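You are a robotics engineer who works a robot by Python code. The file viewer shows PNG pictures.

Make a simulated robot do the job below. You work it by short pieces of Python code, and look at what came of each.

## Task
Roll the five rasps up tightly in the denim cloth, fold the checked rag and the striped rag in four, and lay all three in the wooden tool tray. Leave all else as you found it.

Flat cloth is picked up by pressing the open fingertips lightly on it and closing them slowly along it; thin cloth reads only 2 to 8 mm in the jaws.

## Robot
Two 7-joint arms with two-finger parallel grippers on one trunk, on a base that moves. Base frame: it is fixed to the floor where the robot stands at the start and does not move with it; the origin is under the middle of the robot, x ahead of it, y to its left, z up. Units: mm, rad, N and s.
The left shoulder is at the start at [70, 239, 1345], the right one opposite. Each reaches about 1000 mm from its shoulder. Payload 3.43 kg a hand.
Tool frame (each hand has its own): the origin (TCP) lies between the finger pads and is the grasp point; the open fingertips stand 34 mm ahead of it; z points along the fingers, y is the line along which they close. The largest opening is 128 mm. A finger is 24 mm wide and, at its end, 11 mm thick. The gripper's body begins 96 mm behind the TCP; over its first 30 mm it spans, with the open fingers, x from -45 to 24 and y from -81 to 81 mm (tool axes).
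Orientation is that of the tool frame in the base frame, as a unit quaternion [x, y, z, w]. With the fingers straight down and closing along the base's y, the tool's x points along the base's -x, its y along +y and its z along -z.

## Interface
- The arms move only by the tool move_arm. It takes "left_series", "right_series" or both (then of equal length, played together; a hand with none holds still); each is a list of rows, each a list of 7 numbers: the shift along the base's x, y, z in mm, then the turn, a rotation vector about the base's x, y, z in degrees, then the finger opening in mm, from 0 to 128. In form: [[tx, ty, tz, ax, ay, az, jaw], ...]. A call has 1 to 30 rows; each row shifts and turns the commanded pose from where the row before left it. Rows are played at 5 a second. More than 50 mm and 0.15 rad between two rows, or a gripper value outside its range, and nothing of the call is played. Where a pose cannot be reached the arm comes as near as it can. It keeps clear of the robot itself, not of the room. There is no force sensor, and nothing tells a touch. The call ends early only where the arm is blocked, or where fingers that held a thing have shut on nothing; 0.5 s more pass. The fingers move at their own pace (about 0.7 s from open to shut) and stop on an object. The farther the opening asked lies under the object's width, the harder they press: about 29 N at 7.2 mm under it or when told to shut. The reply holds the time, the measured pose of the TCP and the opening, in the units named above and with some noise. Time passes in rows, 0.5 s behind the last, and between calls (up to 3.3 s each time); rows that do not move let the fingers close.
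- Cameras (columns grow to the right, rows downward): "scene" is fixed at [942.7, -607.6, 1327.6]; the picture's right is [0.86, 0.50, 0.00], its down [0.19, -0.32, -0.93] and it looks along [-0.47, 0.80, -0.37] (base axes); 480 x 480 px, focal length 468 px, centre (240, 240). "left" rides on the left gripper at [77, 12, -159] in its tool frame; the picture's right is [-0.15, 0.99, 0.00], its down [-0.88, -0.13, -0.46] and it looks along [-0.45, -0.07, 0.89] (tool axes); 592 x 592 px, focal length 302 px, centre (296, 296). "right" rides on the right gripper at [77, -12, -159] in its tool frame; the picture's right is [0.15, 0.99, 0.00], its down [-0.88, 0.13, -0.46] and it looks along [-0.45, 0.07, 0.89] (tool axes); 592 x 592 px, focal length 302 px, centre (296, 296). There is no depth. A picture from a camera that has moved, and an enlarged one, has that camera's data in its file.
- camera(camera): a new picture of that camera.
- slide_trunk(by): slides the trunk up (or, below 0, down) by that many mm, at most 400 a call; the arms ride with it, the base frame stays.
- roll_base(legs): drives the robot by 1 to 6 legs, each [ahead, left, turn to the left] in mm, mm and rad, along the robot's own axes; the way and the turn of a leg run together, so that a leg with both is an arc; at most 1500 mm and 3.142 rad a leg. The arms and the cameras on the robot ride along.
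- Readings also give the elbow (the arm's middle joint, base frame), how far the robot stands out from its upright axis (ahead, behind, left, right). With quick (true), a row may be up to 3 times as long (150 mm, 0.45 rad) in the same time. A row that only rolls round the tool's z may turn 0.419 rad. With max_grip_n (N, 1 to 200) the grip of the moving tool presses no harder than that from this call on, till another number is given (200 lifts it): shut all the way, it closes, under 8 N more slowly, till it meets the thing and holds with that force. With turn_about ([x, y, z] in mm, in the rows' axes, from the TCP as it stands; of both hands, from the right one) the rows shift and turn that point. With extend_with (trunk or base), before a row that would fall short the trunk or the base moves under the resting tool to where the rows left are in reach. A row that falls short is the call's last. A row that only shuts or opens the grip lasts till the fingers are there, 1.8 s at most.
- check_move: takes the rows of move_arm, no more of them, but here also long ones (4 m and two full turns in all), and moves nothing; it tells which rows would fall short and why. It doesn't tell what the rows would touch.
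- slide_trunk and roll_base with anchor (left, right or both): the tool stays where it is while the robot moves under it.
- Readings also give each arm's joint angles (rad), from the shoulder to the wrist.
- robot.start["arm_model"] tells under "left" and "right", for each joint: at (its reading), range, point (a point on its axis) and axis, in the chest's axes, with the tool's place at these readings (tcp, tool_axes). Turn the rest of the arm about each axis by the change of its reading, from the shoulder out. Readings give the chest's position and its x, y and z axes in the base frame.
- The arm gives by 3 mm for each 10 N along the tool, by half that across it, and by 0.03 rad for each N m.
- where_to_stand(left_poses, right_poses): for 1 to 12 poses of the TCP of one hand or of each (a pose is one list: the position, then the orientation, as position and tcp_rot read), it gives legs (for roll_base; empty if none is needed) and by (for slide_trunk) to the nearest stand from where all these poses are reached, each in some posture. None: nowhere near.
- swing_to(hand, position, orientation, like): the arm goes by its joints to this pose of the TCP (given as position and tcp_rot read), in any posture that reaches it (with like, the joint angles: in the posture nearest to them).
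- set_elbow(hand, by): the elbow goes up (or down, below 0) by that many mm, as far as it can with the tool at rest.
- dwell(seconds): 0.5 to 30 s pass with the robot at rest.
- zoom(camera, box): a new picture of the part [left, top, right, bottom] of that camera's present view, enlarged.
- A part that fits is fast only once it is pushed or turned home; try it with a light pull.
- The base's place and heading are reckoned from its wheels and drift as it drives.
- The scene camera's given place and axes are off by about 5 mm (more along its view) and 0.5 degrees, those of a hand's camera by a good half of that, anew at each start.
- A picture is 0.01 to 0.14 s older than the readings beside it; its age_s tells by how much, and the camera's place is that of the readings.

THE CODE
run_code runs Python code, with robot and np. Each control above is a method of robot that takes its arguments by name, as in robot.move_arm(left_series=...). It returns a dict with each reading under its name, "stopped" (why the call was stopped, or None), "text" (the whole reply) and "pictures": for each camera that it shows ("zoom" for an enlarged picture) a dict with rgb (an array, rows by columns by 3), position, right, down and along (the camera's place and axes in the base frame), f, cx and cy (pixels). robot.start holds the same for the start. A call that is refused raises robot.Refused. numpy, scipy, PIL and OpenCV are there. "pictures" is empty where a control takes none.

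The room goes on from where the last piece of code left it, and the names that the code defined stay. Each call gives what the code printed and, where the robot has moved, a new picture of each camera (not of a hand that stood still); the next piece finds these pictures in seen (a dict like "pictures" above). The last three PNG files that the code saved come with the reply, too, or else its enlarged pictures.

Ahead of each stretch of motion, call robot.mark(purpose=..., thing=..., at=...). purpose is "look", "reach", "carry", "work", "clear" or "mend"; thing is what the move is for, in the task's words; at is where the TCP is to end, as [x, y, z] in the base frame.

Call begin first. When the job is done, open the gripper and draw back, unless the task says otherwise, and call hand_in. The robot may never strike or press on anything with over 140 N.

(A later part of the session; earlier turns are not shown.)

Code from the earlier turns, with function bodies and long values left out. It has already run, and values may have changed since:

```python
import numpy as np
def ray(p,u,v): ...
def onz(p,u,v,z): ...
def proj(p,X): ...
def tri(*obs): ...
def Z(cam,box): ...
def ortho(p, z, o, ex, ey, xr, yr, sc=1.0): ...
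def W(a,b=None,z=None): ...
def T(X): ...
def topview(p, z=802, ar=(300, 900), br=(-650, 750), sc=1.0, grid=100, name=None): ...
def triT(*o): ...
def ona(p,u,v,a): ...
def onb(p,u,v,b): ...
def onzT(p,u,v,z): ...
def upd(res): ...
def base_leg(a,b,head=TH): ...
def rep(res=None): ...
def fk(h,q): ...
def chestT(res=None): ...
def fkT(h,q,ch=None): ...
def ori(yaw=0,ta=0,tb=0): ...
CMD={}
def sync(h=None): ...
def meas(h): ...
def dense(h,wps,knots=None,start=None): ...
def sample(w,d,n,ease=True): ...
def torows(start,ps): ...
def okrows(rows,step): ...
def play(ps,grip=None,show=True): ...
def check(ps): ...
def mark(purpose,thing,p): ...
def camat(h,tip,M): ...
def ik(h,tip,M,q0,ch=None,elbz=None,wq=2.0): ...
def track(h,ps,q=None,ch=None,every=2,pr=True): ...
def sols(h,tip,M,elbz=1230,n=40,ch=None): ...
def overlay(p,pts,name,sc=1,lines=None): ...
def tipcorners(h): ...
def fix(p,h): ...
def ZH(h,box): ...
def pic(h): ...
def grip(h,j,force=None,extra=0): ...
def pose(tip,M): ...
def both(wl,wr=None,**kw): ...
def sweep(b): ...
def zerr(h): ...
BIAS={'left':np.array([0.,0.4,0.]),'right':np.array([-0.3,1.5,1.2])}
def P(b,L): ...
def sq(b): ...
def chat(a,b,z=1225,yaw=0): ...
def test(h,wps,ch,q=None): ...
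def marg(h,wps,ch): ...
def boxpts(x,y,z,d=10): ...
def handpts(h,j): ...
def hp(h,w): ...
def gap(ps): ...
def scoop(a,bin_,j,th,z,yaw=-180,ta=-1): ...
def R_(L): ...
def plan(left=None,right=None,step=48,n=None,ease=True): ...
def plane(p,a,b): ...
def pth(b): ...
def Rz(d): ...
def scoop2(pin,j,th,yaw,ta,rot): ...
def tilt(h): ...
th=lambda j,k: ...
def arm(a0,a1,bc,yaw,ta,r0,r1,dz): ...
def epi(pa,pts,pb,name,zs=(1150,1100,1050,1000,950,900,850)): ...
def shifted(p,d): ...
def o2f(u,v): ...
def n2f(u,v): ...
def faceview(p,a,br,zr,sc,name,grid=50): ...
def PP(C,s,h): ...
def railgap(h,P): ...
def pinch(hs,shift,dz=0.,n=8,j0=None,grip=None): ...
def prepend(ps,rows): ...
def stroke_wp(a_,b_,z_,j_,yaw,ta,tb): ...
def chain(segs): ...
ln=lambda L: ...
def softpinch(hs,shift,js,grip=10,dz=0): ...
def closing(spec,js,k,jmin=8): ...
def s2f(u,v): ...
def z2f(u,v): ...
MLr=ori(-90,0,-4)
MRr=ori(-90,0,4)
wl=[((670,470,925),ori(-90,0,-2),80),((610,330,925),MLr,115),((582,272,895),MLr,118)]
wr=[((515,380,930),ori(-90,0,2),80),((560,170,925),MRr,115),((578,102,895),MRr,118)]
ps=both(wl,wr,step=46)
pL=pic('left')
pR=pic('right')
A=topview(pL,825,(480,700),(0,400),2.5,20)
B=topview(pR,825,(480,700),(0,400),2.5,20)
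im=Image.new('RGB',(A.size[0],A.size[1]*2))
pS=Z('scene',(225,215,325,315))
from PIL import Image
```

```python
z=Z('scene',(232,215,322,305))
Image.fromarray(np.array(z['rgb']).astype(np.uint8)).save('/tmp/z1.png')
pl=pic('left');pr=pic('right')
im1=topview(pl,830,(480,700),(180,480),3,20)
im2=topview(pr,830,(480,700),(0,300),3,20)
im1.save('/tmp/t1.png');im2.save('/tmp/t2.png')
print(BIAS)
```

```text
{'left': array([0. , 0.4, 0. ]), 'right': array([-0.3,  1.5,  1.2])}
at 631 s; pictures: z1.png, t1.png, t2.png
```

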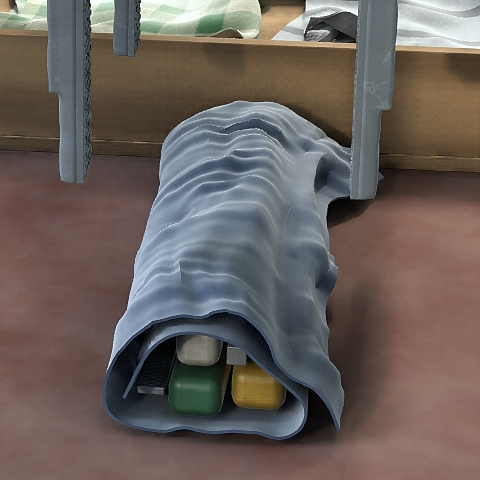

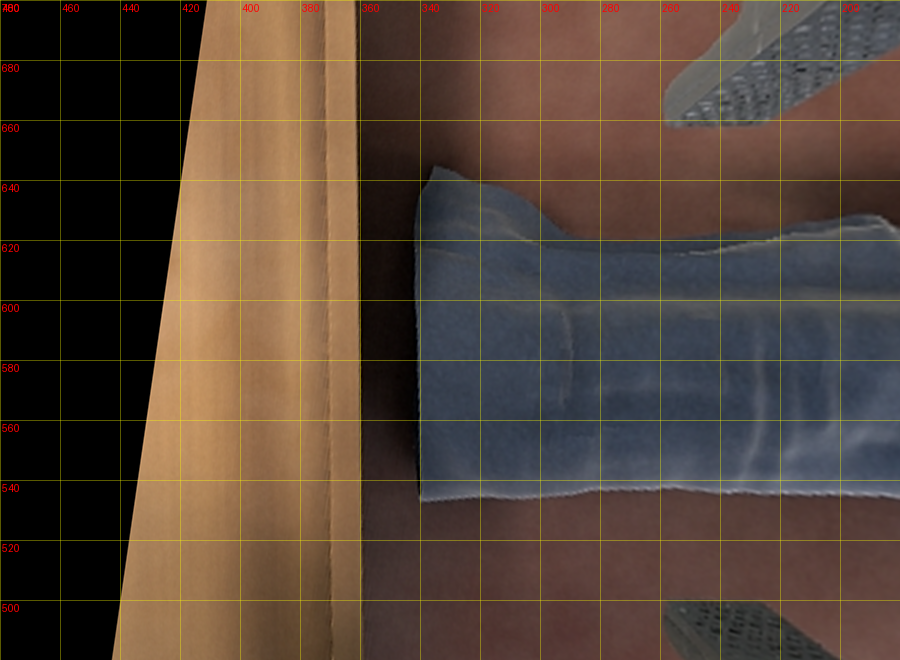

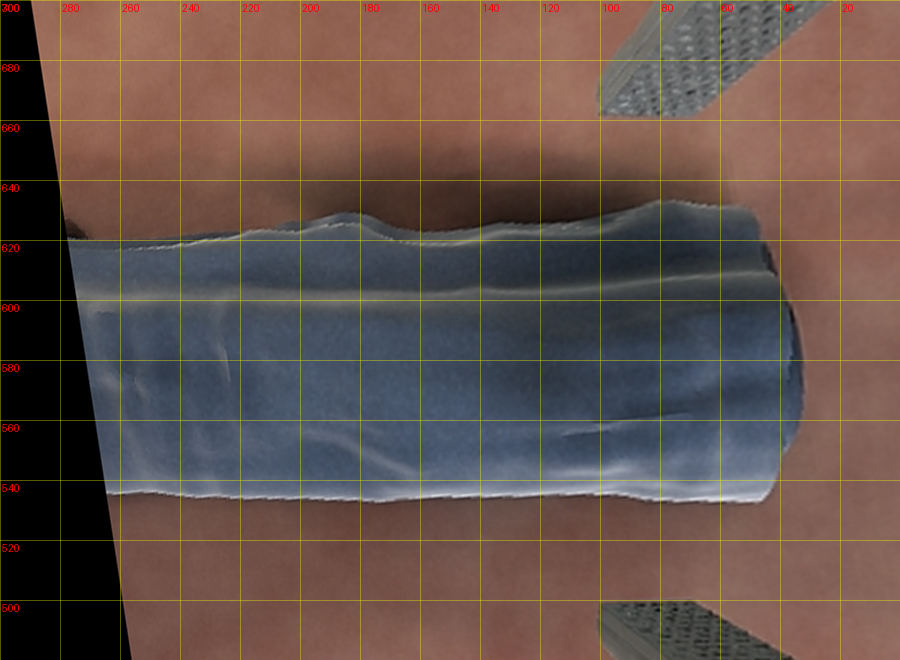

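```python
C0=np.array([580.,187.,0]);
GL=np.array([580.,272.,0]);GR=np.array([580.,102.,0])
def rollpose(c,ang,z,jl,jr):
    Rr=Rz(ang)
    Rr=Rr if isinstance(Rr,np.ndarray) else Rr.as_matrix()
    cl=np.array([c[0],c[1],z])
    return (cl+Rr@(GL-C0),Rr@MLr,jl),(cl+Rr@(GR-C0),Rr@MRr,jr)
print(type(Rz(10)),type(MLr))
keys=[((580,187),0,805),((580,187),0,900)]
for s in np.linspace(0,1,10)[1:]:
    keys.append(((580-10*s,187+(438-187)*s),-90*s,900+12*np.sin(np.pi*s)))
keys.append(((570,438),-90,816))
wl=[rollpose(*k,118,118)[0] for k in keys];wr=[rollpose(*k,118,118)[1] for k in keys]
ps=both(wl,wr,step=40)
check(ps);print(gap(ps))
ch=chestT()
test('left',[(w[0],w[1]) for w in wl],ch);test('right',[(w[0],w[1]) for w in wr],ch)
```

```text
<class 'numpy.ndarray'> <class 'numpy.ndarray'>
29 rows: every row is in reach
[35, 35, 35, 35, 35, 35, 35, 35, 35, 35, 35, 35, 35, 35, 35, 36, 36, 36, 36, 36, 36, 36, 36, 36, 36, 36, 36, 36, 36]
l [580. 272. 805.] e 0.0 marg 0.32 [1.41, -0.09, -1.77, 1.35, 1.46, -1.28, -0.13] elb [ 507.  612. 1152.] wr [ 580.  291. 1074.]
l [580. 272. 900.] e 0.0 marg 0.34 [1.54, -0.06, -1.68, 1.42, 1.56, -1.38, -0.1] elb [ 515.  620. 1209.] wr [ 580.  291. 1169.]
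l [593.6 298.6 904.1] e 0.0 marg 0.39 [1.55, -0.01, -1.68, 1.43, 1.58, -1.39, -0.32] elb [ 517.  644. 1211.] wr [ 597.  317. 1173.]
l [606.8 322.7 907.7] e 0.0 marg 0.44 [1.55, 0.04, -1.67, 1.43, 1.6, -1.41, -0.54] elb [ 518.  663. 1213.] wr [ 613.  340. 1177.]
l [619.2 344.3 910.4] e 0.0 marg 0.47 [1.55, 0.07, -1.66, 1.42, 1.61, -1.42, -0.77] elb [ 518.  678. 1214.] wr [ 629.  361. 1180.]
l [630.2 363.7 911.8] e 0.0 marg 0.5 [1.55, 0.1, -1.66, 1.4, 1.62, -1.44, -0.99] elb [ 518.  691. 1214.] wr [ 642.  378. 1181.]
l [639.6 381.1 911.8] e 0.0 marg 0.53 [1.55, 0.12, -1.66, 1.39, 1.63, -1.45, -1.2] elb [ 517.  701. 1213.] wr [ 654.  393. 1181.]
l [646.9 396.8 910.4] e 0.0 marg 0.54 [1.55, 0.14, -1.66, 1.37, 1.63, -1.46, -1.41] elb [ 517.  709. 1212.] wr [ 663.  406. 1180.]
l [652.1 411.3 907.7] e 0.0 marg 0.53 [1.54, 0.16, -1.66, 1.37, 1.63, -1.47, -1.61] elb [ 516.  717. 1211.] wr [ 670.  418. 1177.]
l [654.8 424.9 904.1] e 0.0 marg 0.53 [1.54, 0.18, -1.66, 1.37, 1.63, -1.48, -1.8] elb [ 515.  725. 1209.] wr [ 673.  428. 1173.]
l [655. 438. 900.] e 0.0 marg 0.52 [1.54, 0.2, -1.67, 1.38, 1.62, -1.49, -1.98] elb [ 514.  734. 1208.] wr [ 674.  438. 1169.]
l [655. 438. 816.] e 0.0 marg 0.58 [1.43, 0.18, -1.72, 1.32, 1.54, -1.39, -2.0] elb [ 510.  725. 1159.] wr [ 674.  438. 1085.]
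r [580. 102. 805.] e 0.0 marg 0.67 [1.48, 1.0, -1.86, 1.84, -1.68, 1.18, -0.69] elb [ 358. -144. 1190.] wr [ 580.   83. 1074.]
r [580. 102. 900.] e 0.0 marg 0.6 [1.63, 1.04, -1.8, 1.91, -1.56, 1.34, -0.69] elb [ 346. -154. 1230.] wr [ 580.   83. 1169.]
r [564.1 131.2 904.1] e 0.0 marg 0.52 [1.63, 1.01, -1.8, 2.0, -1.59, 1.34, -0.4] elb [ 354. -148. 1231.] wr [ 561.  113. 1173.]
r [548.7 162.9 907.7] e 0.0 marg 0.44 [1.63, 0.98, -1.79, 2.08, -1.62, 1.34, -0.11] elb [ 367. -138. 1233.] wr [ 542.  145. 1177.]
r [534.2 197.1 910.4] e 0.0 marg 0.37 [1.63, 0.92, -1.78, 2.14, -1.64, 1.35, 0.19] elb [ 385. -122. 1234.] wr [ 525.  181. 1180.]
r [520.9 233.4 911.8] e 0.0 marg 0.32 [1.62, 0.84, -1.77, 2.19, -1.67, 1.36, 0.5] elb [ 408. -100. 1233.] wr [ 509.  219. 1181.]
r [509.3 271.8 911.8] e 0.0 marg 0.29 [1.61, 0.75, -1.76, 2.22, -1.69, 1.38, 0.8] elb [ 434.  -69. 1232.] wr [ 495.  260. 1181.]
r [499.7 311.8 910.4] e 0.0 marg 0.29 [1.6, 0.64, -1.75, 2.23, -1.71, 1.4, 1.09] elb [ 461.  -32. 1228.] wr [ 484.  302. 1180.]
r [492.3 353.2 907.7] e 0.0 marg 0.31 [1.58, 0.53, -1.73, 2.21, -1.72, 1.43, 1.36] elb [ 484.   12. 1223.] wr [ 475.  347. 1177.]
r [487.4 395.4 904.1] e 0.0 marg 0.35 [1.57, 0.41, -1.72, 2.16, -1.73, 1.45, 1.6] elb [ 503.   58. 1217.] wr [ 469.  392. 1173.]
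r [485. 438. 900.] e 0.0 marg 0.42 [1.55, 0.3, -1.71, 2.09, -1.73, 1.47, 1.82] elb [ 516.  106. 1210.] wr [ 466.  438. 1169.]
r [485. 438. 816.] e 0.0 marg 0.48 [1.42, 0.29, -1.81, 2.03, -1.9, 1.4, 1.81] elb [ 511.  110. 1155.] wr [ 466.  438. 1085.]
at 631 s; pictures: scene
```

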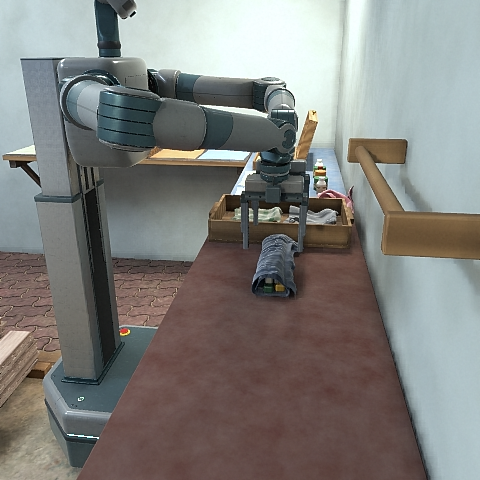

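```python
GL=np.array([579.,272.,0]);GR=np.array([579.,102.,0]);C0=np.array([579.,187.,0])
l0,r0=rollpose((579,187),0,805,118,118)
mark('reach','roll of five rasps in the denim cloth',l0[0])
ps=both([l0],[r0],step=30)
play(ps)
ps={h:[[CMD[h][0],CMD[h][1],j] for j in (100,86,74,62,50,40,40)] for h in ('left','right')}
res=play(ps,grip=15)
z=Z('scene',(232,215,322,305))
Image.fromarray(np.array(z['rgb']).astype(np.uint8)).save('/tmp/z1.png')
```

```text
t 633.4 rows 5
left tip [578.1 273.2 804.7] err [-0.9  0.8 -0.3] rot err 0.3 jaw 117.4 elb [ 506.9  616.6 1155. ] q [1.42, -0.08, -1.78, 1.37, 1.45, -1.28, -0.1]
right tip [577.6 104.4 805.8] err [-1.1  0.9 -0.4] rot err 0.3 jaw 117.0 elb [ 354.6 -142.2 1196. ] q [1.49, 1.0, -1.87, 1.86, -1.68, 1.18, -0.68]
t 642.5 rows 7
left tip [578.  273.  804.6] err [-1.   0.6 -0.4] rot err 0.3 jaw 57.8 elb [ 506.9  616.6 1154. ] q [1.41, -0.08, -1.78, 1.37, 1.46, -1.28, -0.11]
right tip [578.1 104.6 806.8] err [-0.6  1.1  0.6] rot err 0.3 jaw 63.5 elb [ 354.9 -141.2 1196. ] q [1.49, 1.0, -1.87, 1.86, -1.68, 1.18, -0.67]
at 643 s; pictures: scene, right, left, z1.png
```

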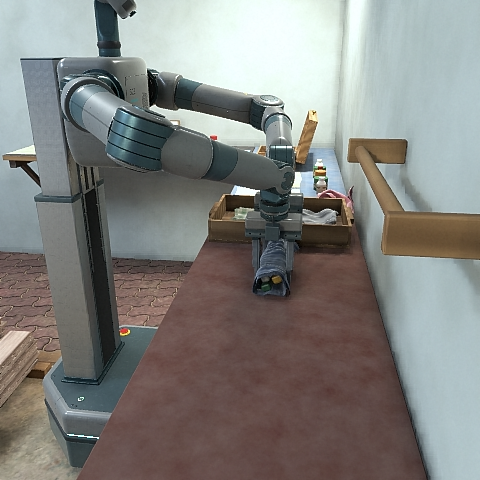

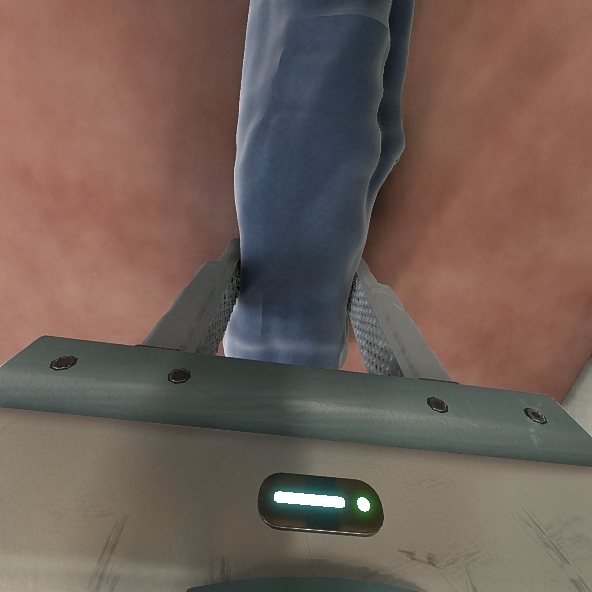

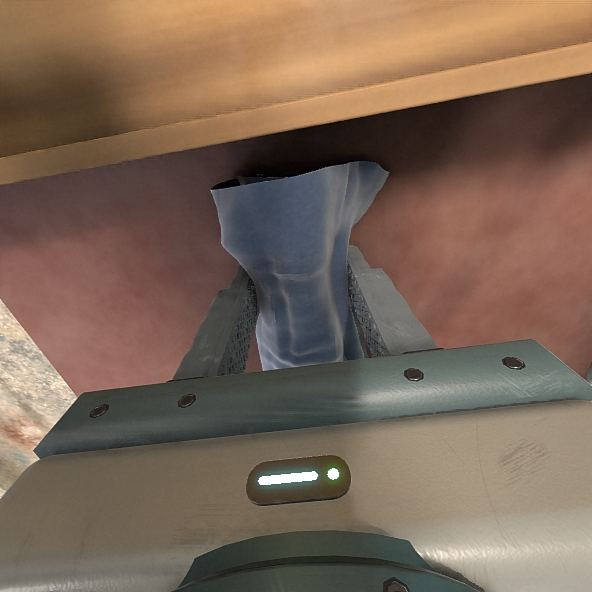

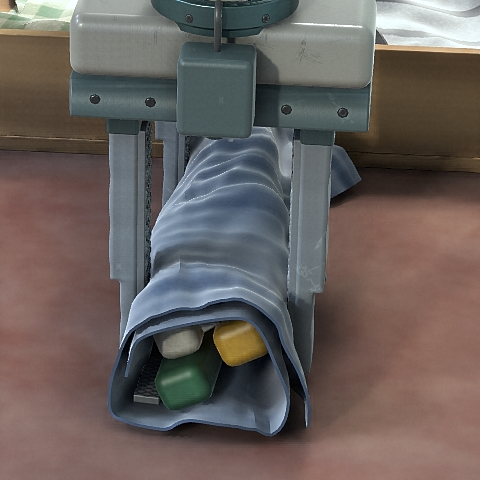

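```python
l1,r1=rollpose((579,187),0,895,40,40)
lf,rf=rollpose((570,436),-90,816,40,40)
mark('carry','roll of five rasps in the denim cloth',lf[0])
ps=both([l1],[r1],step=14)
res=play(ps)
z=Z('scene',(222,185,332,295))
Image.fromarray(np.array(z['rgb']).astype(np.uint8)).save('/tmp/z1.png')
```

```text
STOPPED time: 644.4
left_position: [427.9, 476.7, 908.7]
left_tcp_rot: [0.553, 0.832, -0.017, 0.029]
left_gripper_width: 38.4
left_joint angles: [1.513, -0.068, -1.714, 1.429, 1.531, -1.354, -0.077]
left_elbow: [234.0, 772.0, 1197.0]
right_position: [494.1, 316.0, 909.6]
right_tcp_rot: [0.555, 0.831, 0.02, -0.029]
right_gripper_width: 39.1
right_joint angles: [1.587, 1.04, -1.812, 1.925, -1.604, 1.299, -0.675]
right_elbow: [375.0, -7.0, 1222.0]
left joints allow a turn about the tool's z of: [2.793, -3.142]
right joints allow a turn about the tool's z of: [3.665, -2.269]
trunk travel left (down, up): [-706.0, 234.0]
robot x, y, heading: [-150.5, 413.5, 0.411]
stands out: [620.0, 300.0, 300.0, 670.0]
chest position: [-142.9, 412.1, 1225.8]
chest axes: [[0.9176, 0.3976, -0.0042], [-0.3976, 0.9176, 0.002], [0.0046, -0.0002, 1.0]]
stopped in row 7 (left hand): the held thing left the tool; the commanded pose is now the measured one
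t 644.4 rows 9
left tip [578.4 273.4 874.8] err [ -0.6   1.  -20.2] rot err 0.3 jaw 38.4 elb [ 512.7  622.8 1197. ] q [1.51, -0.07, -1.71, 1.43, 1.53, -1.35, -0.08]
right tip [577.6 104.2 875.7] err [ -1.1   0.7 -20.5] rot err 0.1 jaw 39.1 elb [ 343.5 -150.6 1222. ] q [1.59, 1.04, -1.81, 1.92, -1.6, 1.3, -0.68]
at 644 s; pictures: scene, right, left, z1.png
```

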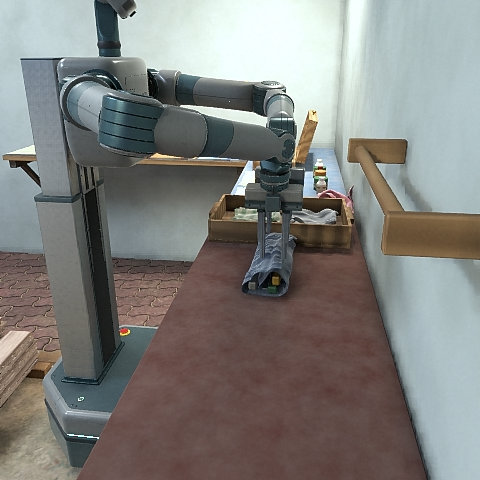

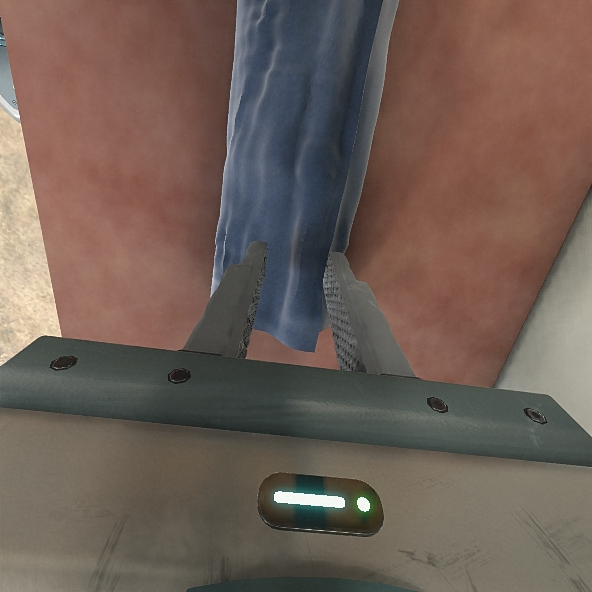

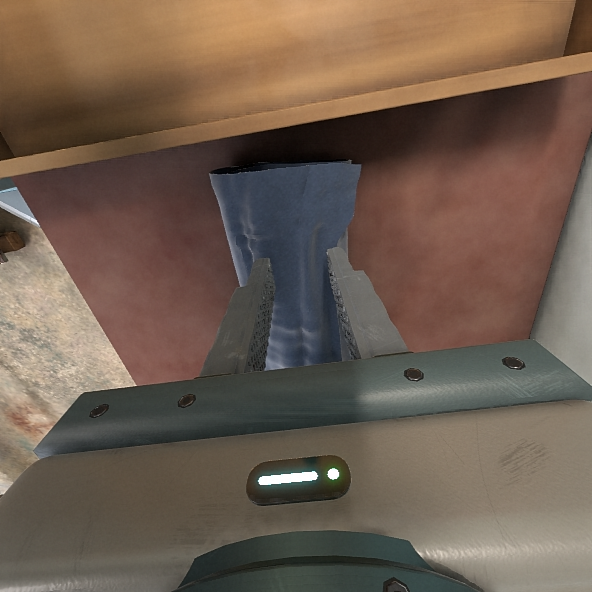

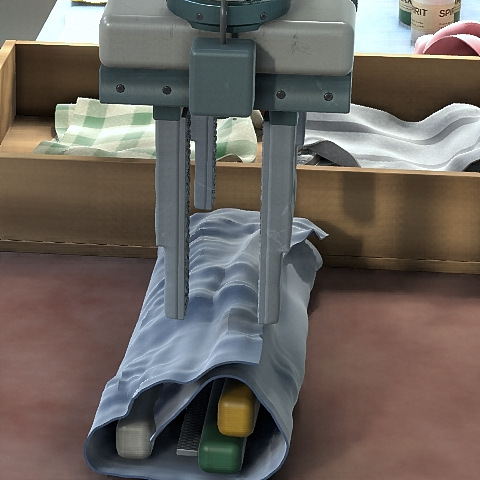

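```python
sync()
z=Z('scene',(230,225,310,305))
Image.fromarray(np.array(z['rgb']).astype(np.uint8)).resize((960,960),Image.LANCZOS).save('/tmp/z1.png')
pl=pic('left');pr=pic('right')
im1=topview(pl,835,(480,700),(180,400),4,20)
im2=topview(pr,835,(480,700),(0,300),4,20)
im1.save('/tmp/t1.png');im2.save('/tmp/t2.png')
print(CMD)
```

```text
{'left': [array([578.4, 273.4, 874.8]), array([[-0. ,  1. ,  0. ],
       [ 1. ,  0. , -0.1],
       [-0.1,  0. , -1. ]]), 40.0], 'right': [array([577.6, 104.2, 875.7]), array([[ 0. ,  1. ,  0. ],
       [ 1. , -0. ,  0.1],
       [ 0.1,  0. , -1. ]]), 40.0]}
at 645 s; pictures: z1.png, t1.png, t2.png
```

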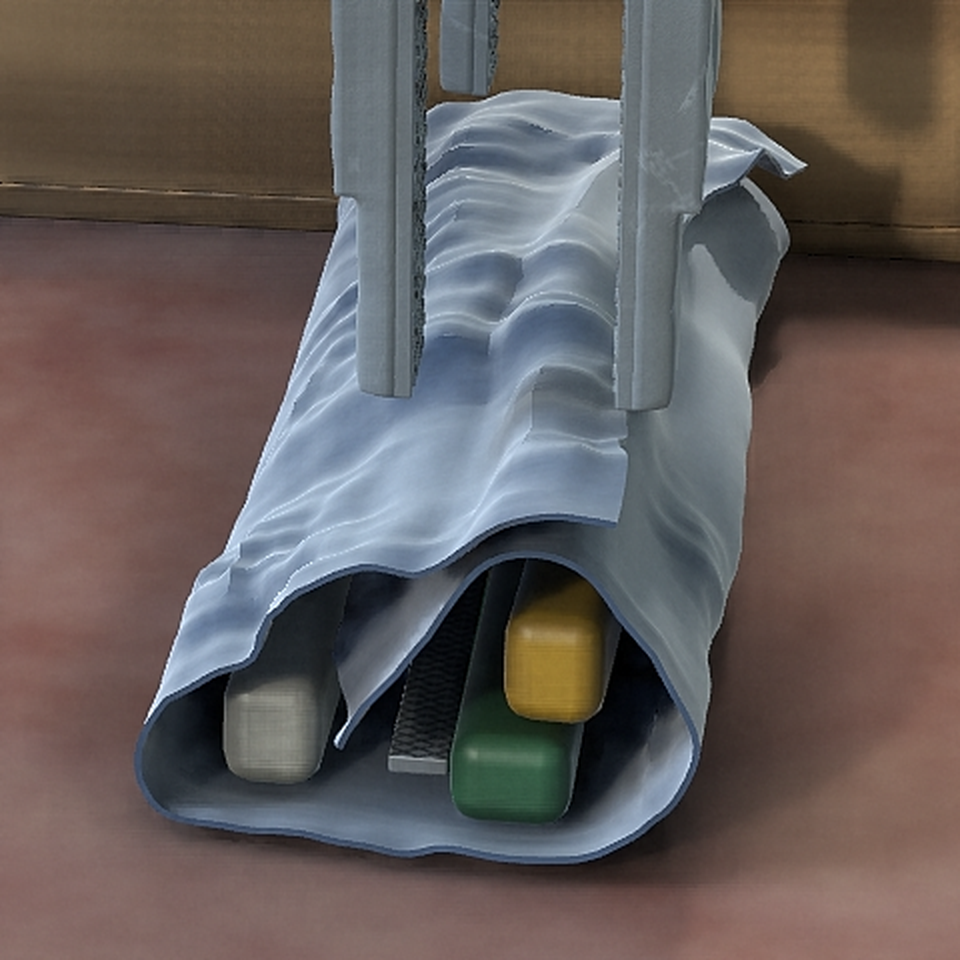

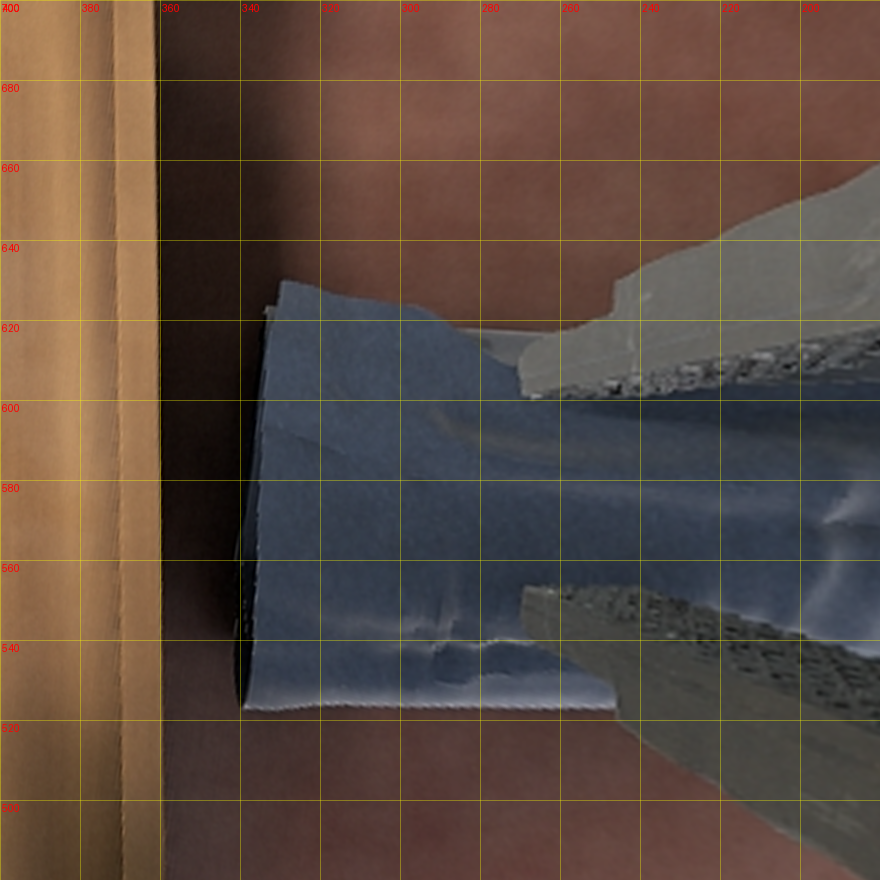

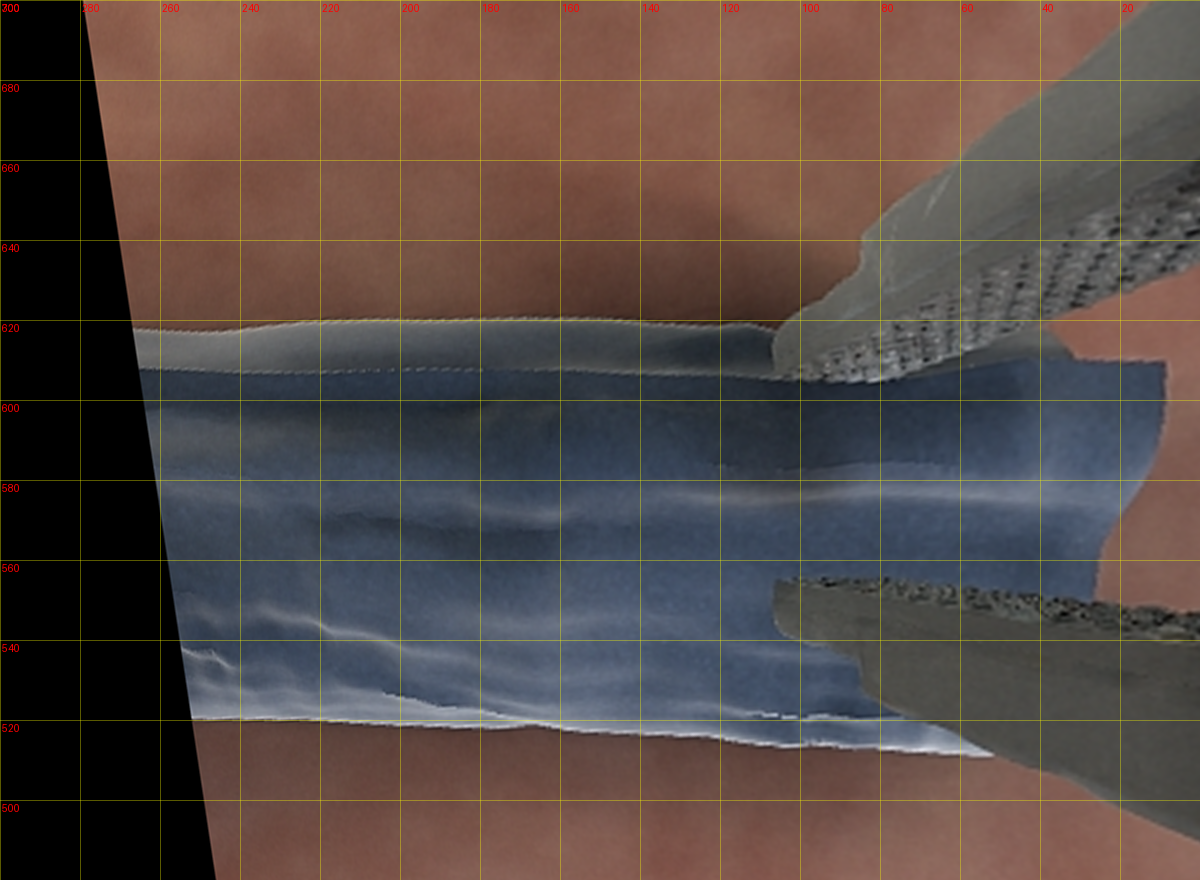

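```python
import datetime,linecache,os,glob
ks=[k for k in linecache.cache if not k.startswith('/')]
print(len(ks),ks[:5],ks[-5:])
print(both.__code__.co_filename)
print(sorted(glob.glob('/tmp/*.png'))[:200])
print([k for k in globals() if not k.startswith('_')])
```

```text
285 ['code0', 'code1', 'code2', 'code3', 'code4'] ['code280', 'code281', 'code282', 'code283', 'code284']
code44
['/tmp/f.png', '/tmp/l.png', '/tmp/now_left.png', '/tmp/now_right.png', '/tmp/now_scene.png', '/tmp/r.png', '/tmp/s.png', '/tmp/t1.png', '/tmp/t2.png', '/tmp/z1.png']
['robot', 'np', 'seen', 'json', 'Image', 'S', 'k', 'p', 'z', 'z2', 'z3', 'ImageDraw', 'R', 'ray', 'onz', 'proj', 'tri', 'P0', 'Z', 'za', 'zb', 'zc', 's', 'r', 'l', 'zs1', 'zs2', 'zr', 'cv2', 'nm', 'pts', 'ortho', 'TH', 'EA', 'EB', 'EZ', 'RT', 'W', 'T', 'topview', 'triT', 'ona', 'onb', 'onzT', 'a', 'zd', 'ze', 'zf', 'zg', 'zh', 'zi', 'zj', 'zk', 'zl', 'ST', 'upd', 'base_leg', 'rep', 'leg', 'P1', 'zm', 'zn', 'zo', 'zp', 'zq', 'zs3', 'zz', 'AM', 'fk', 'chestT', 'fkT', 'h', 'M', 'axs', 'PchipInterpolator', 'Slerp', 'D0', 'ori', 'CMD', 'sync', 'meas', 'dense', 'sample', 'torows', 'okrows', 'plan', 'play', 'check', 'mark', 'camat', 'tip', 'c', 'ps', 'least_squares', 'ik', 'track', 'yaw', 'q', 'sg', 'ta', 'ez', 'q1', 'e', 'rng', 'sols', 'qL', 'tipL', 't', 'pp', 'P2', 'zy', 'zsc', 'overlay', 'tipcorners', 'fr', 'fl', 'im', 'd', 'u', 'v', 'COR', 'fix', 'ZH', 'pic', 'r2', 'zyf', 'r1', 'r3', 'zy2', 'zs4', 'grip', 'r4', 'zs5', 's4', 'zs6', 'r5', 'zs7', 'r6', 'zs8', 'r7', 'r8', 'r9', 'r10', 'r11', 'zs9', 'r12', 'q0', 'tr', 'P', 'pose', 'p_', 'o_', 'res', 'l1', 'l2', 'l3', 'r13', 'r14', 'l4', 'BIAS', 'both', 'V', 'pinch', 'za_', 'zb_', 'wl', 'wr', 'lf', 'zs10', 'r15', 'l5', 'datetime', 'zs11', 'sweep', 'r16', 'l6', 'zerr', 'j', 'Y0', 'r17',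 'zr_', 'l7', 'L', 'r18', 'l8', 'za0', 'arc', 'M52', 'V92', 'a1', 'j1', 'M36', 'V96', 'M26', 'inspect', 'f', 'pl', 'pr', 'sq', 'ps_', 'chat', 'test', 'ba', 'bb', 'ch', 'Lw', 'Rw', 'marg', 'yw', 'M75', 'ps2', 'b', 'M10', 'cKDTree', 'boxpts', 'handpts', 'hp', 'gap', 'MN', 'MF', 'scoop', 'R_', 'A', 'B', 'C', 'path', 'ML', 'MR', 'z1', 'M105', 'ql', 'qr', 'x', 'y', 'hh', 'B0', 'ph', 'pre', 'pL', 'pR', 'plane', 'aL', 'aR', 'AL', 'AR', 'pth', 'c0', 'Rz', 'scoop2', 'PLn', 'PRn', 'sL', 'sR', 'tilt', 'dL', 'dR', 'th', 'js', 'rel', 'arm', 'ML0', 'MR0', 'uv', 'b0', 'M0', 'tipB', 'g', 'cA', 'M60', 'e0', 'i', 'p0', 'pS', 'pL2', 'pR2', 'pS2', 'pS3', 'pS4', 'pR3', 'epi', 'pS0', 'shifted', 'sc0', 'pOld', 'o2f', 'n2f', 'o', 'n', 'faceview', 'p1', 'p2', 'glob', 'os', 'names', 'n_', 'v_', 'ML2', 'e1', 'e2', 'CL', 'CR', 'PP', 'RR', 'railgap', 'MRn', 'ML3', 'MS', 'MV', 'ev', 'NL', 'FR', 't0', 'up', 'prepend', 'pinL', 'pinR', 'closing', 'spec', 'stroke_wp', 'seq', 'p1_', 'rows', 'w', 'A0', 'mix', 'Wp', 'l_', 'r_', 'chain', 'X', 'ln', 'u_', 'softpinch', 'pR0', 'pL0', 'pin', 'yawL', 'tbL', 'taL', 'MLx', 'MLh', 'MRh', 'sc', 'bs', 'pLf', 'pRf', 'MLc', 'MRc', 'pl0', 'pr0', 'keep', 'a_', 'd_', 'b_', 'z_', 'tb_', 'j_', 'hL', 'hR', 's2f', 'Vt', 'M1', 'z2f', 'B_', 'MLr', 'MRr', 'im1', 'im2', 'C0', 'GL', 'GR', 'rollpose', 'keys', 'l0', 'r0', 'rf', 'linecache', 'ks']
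at 645 s; pictures: none, as the robot has not moved
```

```python
zS=z
pS=Z('scene',(230,225,310,305))
sc=2.0
print('flap corner -b: scene',onb(pS,618/2,522/2,40))
print(T(pl['position']),T(pr['position']),T(pS['position']))
zR=ZH('right',(190,200,390,400));zL=ZH('left',(190,120,390,320))
Image.fromarray(zR['rgb']).resize((900,900),Image.LANCZOS).save('/tmp/r.png')
Image.fromarray(zL['rgb']).resize((900,900),Image.LANCZOS).save('/tmp/l.png')
print(zR['rgb'].shape,pS['rgb'].shape)
fs=sorted([(os.path.getmtime(f),f) for f in glob.glob('*.png')]);print([(str(datetime.datetime.utcfromtimestamp(t)),f) for t,f in fs])
```

```text
flap corner -b: scene [604.5  40.  874.4]
[ 586.5  366.2 1064.4] [ 566.5  164.4 1074.7] [ 636.8 -923.2 1327.6]
(592, 592, 3) (480, 480, 3)
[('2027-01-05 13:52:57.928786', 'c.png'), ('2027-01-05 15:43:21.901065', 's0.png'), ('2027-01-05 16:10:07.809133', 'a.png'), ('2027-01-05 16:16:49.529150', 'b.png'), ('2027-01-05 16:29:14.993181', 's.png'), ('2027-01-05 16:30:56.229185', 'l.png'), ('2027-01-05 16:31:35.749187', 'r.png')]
at 645 s; pictures: r.png, l.png
```

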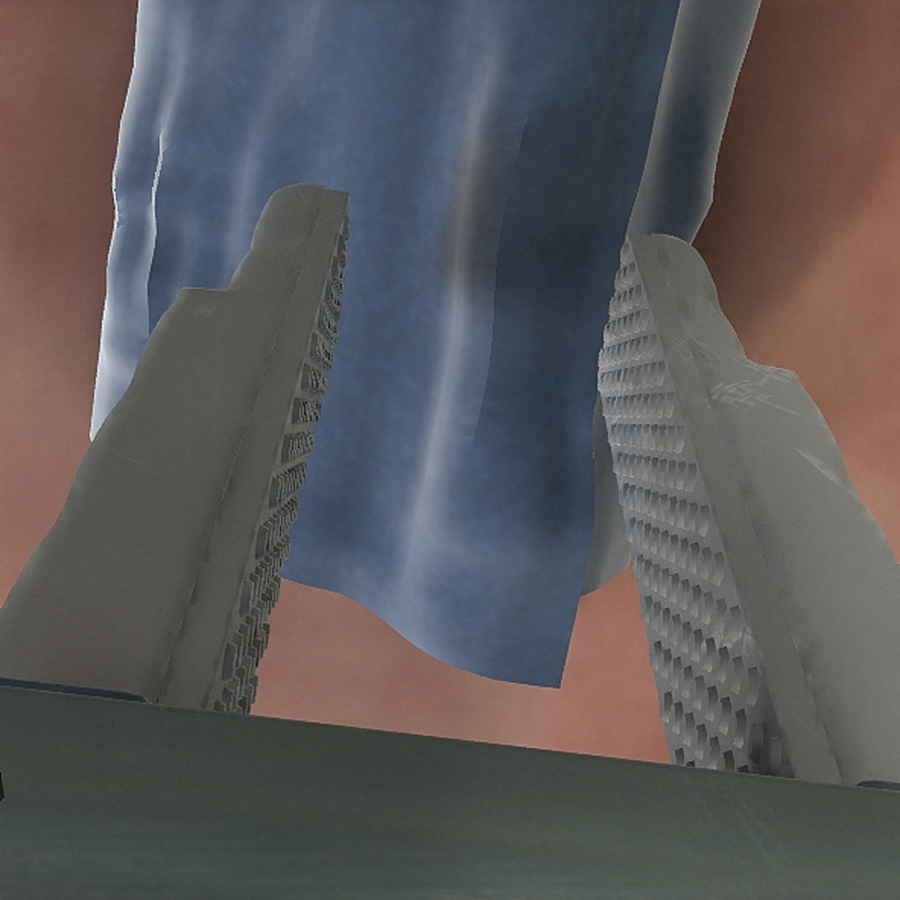

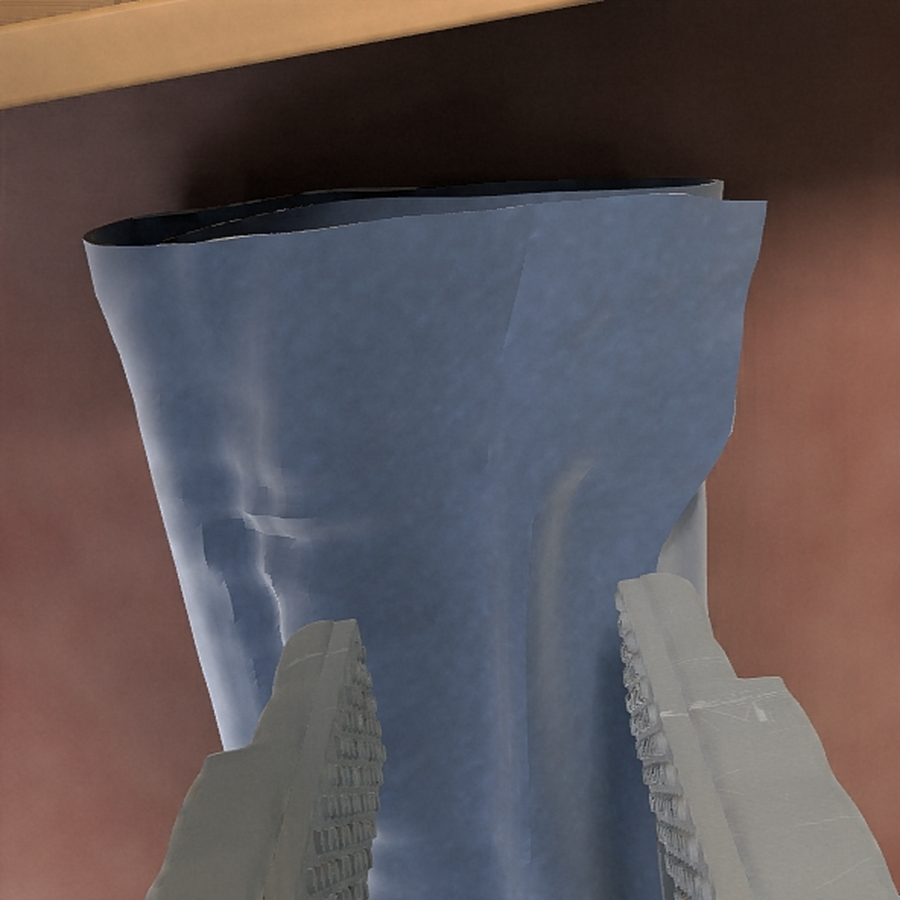

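```python
k=592/900
print('corner -b',triT((pS,618/2,522/2),(zR,560*k,687*k)))
print('corner +b',triT((pS,806/2,166/2),(zL,767*k,202*k)))
# cross-section of the -b end on plane b=45
for nm,(u,v),b in [('flap crest',(540,516),42),('flap 470',(470,545),42),('flap 400',(400,573),42),('flap 350',(350,568),42),('flap 280',(280,605),42),('near bulge',(137,760),45),('bottom',(400,855),45),('bottom2',(560,862),45),('far bulge',(698,760),45),('inner crest',(530,553),45),('E1',(338,748),45),
                   ('green bot',(510,822),62),('green top',(510,735),62),('yellow top',(555,625),62),('white bot',(270,782),62),('white top',(270,690),62)]:
    print(nm,onb(pS,u/2,v/2,b),onzT(pS,u/2,v/2,801))
```

```text
corner -b (array([603.5,  35.8, 876.2]), [1.2, 1.2])
corner +b (array([633.4, 329.4, 833.8]), [3.0, 3.0])
flap crest [589.7  42.  873.8] [582.1 196.8 801. ]
flap 470 [576.6  42.  866.9] [567.9 180.1 801. ]
flap 400 [563.3  42.  860.2] [554.  164.1 801. ]
flap 350 [553.7  42.  860.6] [543.1 165.2 801. ]
flap 280 [540.4  42.  851.9] [530.1 145.3 801. ]
near bulge [512.4  45.  815. ] [509.   71.4 801. ]
bottom [564.2  45.  797.7] [564.7  38.9 801. ]
bottom2 [595.5  45.  798.4] [595.7  40.2 801. ]
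far bulge [621.3  45.  822.5] [620.7  86.1 801. ]
inner crest [587.8  45.  864.5] [581.1 177.7 801. ]
E1 [551.7  45.  820.3] [548.5  81.8 801. ]
green bot [584.6  62.  797.3] [585.   55.1 801. ]
green top [584.1  62.  816.6] [582.5  92.  801. ]
yellow top [592.3  62.  841.2] [588.6 143.4 801. ]
white bot [536.8  62.  802.9] [536.5  65.6 801. ]
white top [536.6  62.  823.3] [532.2 105.6 801. ]
at 645 s; pictures: none, as the robot has not moved
```

```python
pR_a=ZH('right',(170,20,470,320));pL_a=ZH('left',(190,120,390,320));pl_a=pic('left');pr_a=pic('right')
mark('mend','denim cloth: open the loosened roll',(592,186,860))
ML1=ori(-90,14,-4);MR1=ori(-90,14,4)
ps=both([((586,280,886),ori(-90,5,-4),42),((592,288,886),ML1,44)],[((586,108,890),ori(-90,5,4),42),((592,112,892),MR1,44)],step=20)
print(gap(ps))
res=play(ps,grip=200)
pl_b=pic('left');pr_b=pic('right')
A=topview(pl_a,845,(500,660),(200,360),3,20);B=topview(pl_b,845,(500,660),(200,360),3,20)
im=Image.new('RGB',(A.size[0]*2,A.size[1]));im.paste(A,(0,0));im.paste(B,(A.size[0],0));im.save('/tmp/l.png')
A=topview(pr_a,860,(520,640),(20,280),4,20);B=topview(pr_b,860,(520,640),(20,280),4,20)
im=Image.new('RGB',(A.size[0],A.size[1]*2));im.paste(A,(0,0));im.paste(B,(0,A.size[1]));im.save('/tmp/r.png')
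pS=Z('scene',(230,225,310,305));Image.fromarray(pS['rgb']).resize((960,960),Image.LANCZOS).save('/tmp/s.png')
print(T(pl_a['position']),T(pl_b['position']),T(pr_a['position']),T(pr_b['position']))
```

```text
[37, 40]
t 645.8 rows 2
left tip [592.  288.5 885.9] err [-0.   0.1 -0.1] rot err 0.2 jaw 42.6 elb [ 515.5  640.  1220. ] q [1.57, -0.03, -1.78, 1.63, 1.3, -1.32, 0.15]
right tip [592.5 113.3 893.1] err [ 0.8 -0.2 -0.1] rot err 0.2 jaw 44.1 elb [ 320.8 -166.  1222. ] q [1.58, 1.11, -1.79, 2.1, -1.86, 1.21, -0.49]
[ 586.5  366.2 1064.4] [ 553.7  381.3 1071.3] [ 566.5  164.4 1074.7] [ 534.8  174.6 1083.4]
at 646 s; pictures: scene, right, left, l.png, r.png, s.png
```

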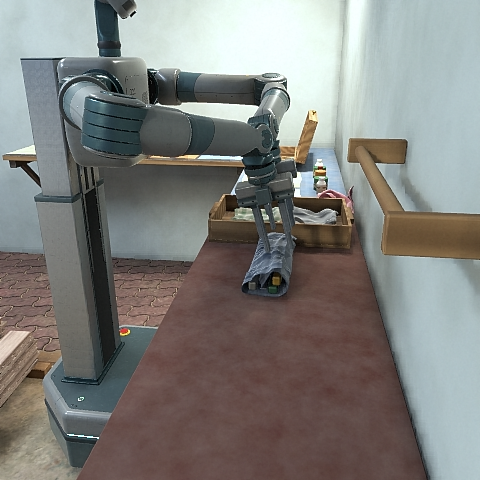

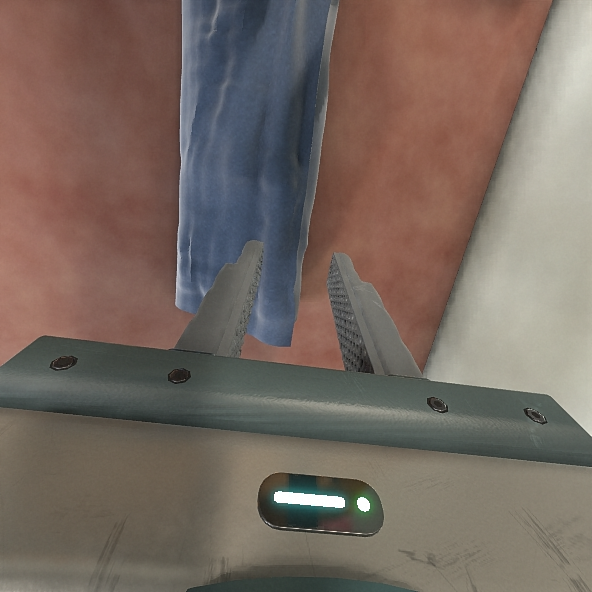

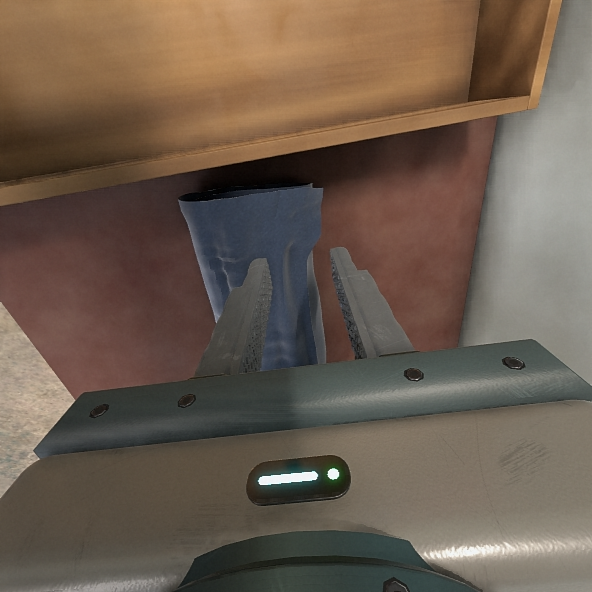

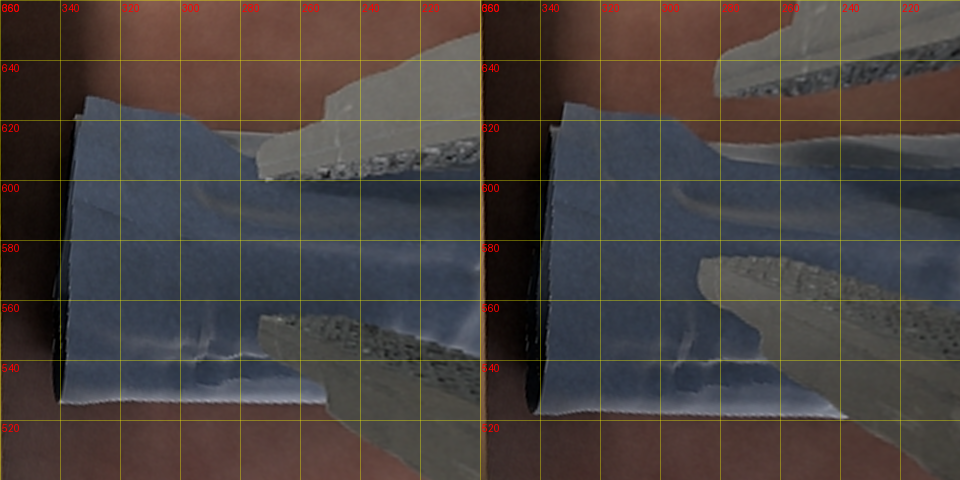

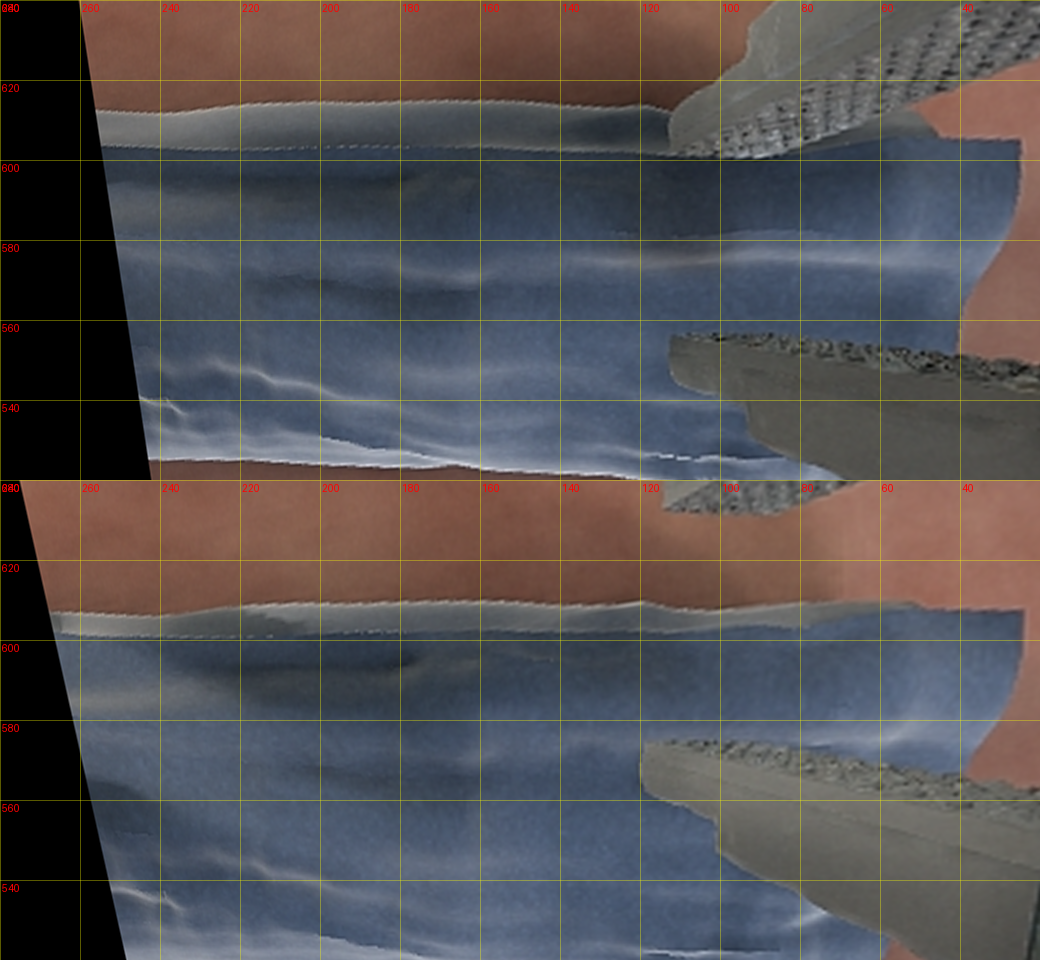

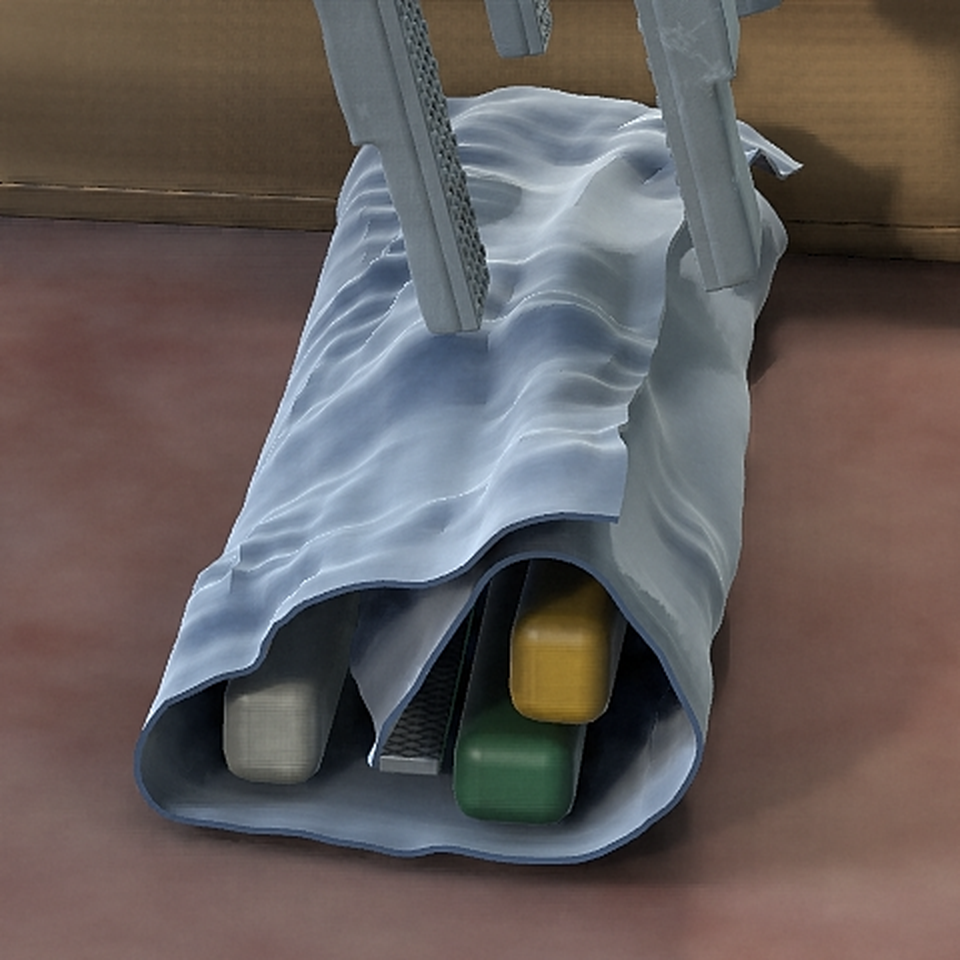

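```python
def nf(near,j,ta,b,tb=0,yaw=-90):
    "waypoint from the near finger's pad edge (a,z)"
    u=np.array([np.cos(np.radians(ta)),0,np.sin(np.radians(ta))])
    return (np.array([near[0],b,near[1]])+u*j/2,ori(yaw,ta,tb),j)
def ff(far,j,ta,b,tb=0,yaw=-90):
    u=np.array([np.cos(np.radians(ta)),0,np.sin(np.radians(ta))])
    return (np.array([far[0],b,far[1]])-u*j/2,ori(yaw,ta,tb),j)
mark('mend','denim cloth: pinch the outer flap',(578,116,862))
play(both(None,[nf((569,866),42,14,116,4),nf((569,850),42,14,116,4)],step=14),show=False)
pS=Z('scene',(240,225,310,295));Image.fromarray(pS['rgb']).resize((840,840),Image.LANCZOS).save('/tmp/s.png')
zR=ZH('right',(200,160,380,340));Image.fromarray(zR['rgb']).resize((840,840),Image.LANCZOS).save('/tmp/r.png')
print(meas('right')[0],CMD['right'][0])
```

```text
[589.1 117.9 856.3] [589.1 117.5 856.3]
at 647 s; pictures: scene, right, s.png, r.png
```

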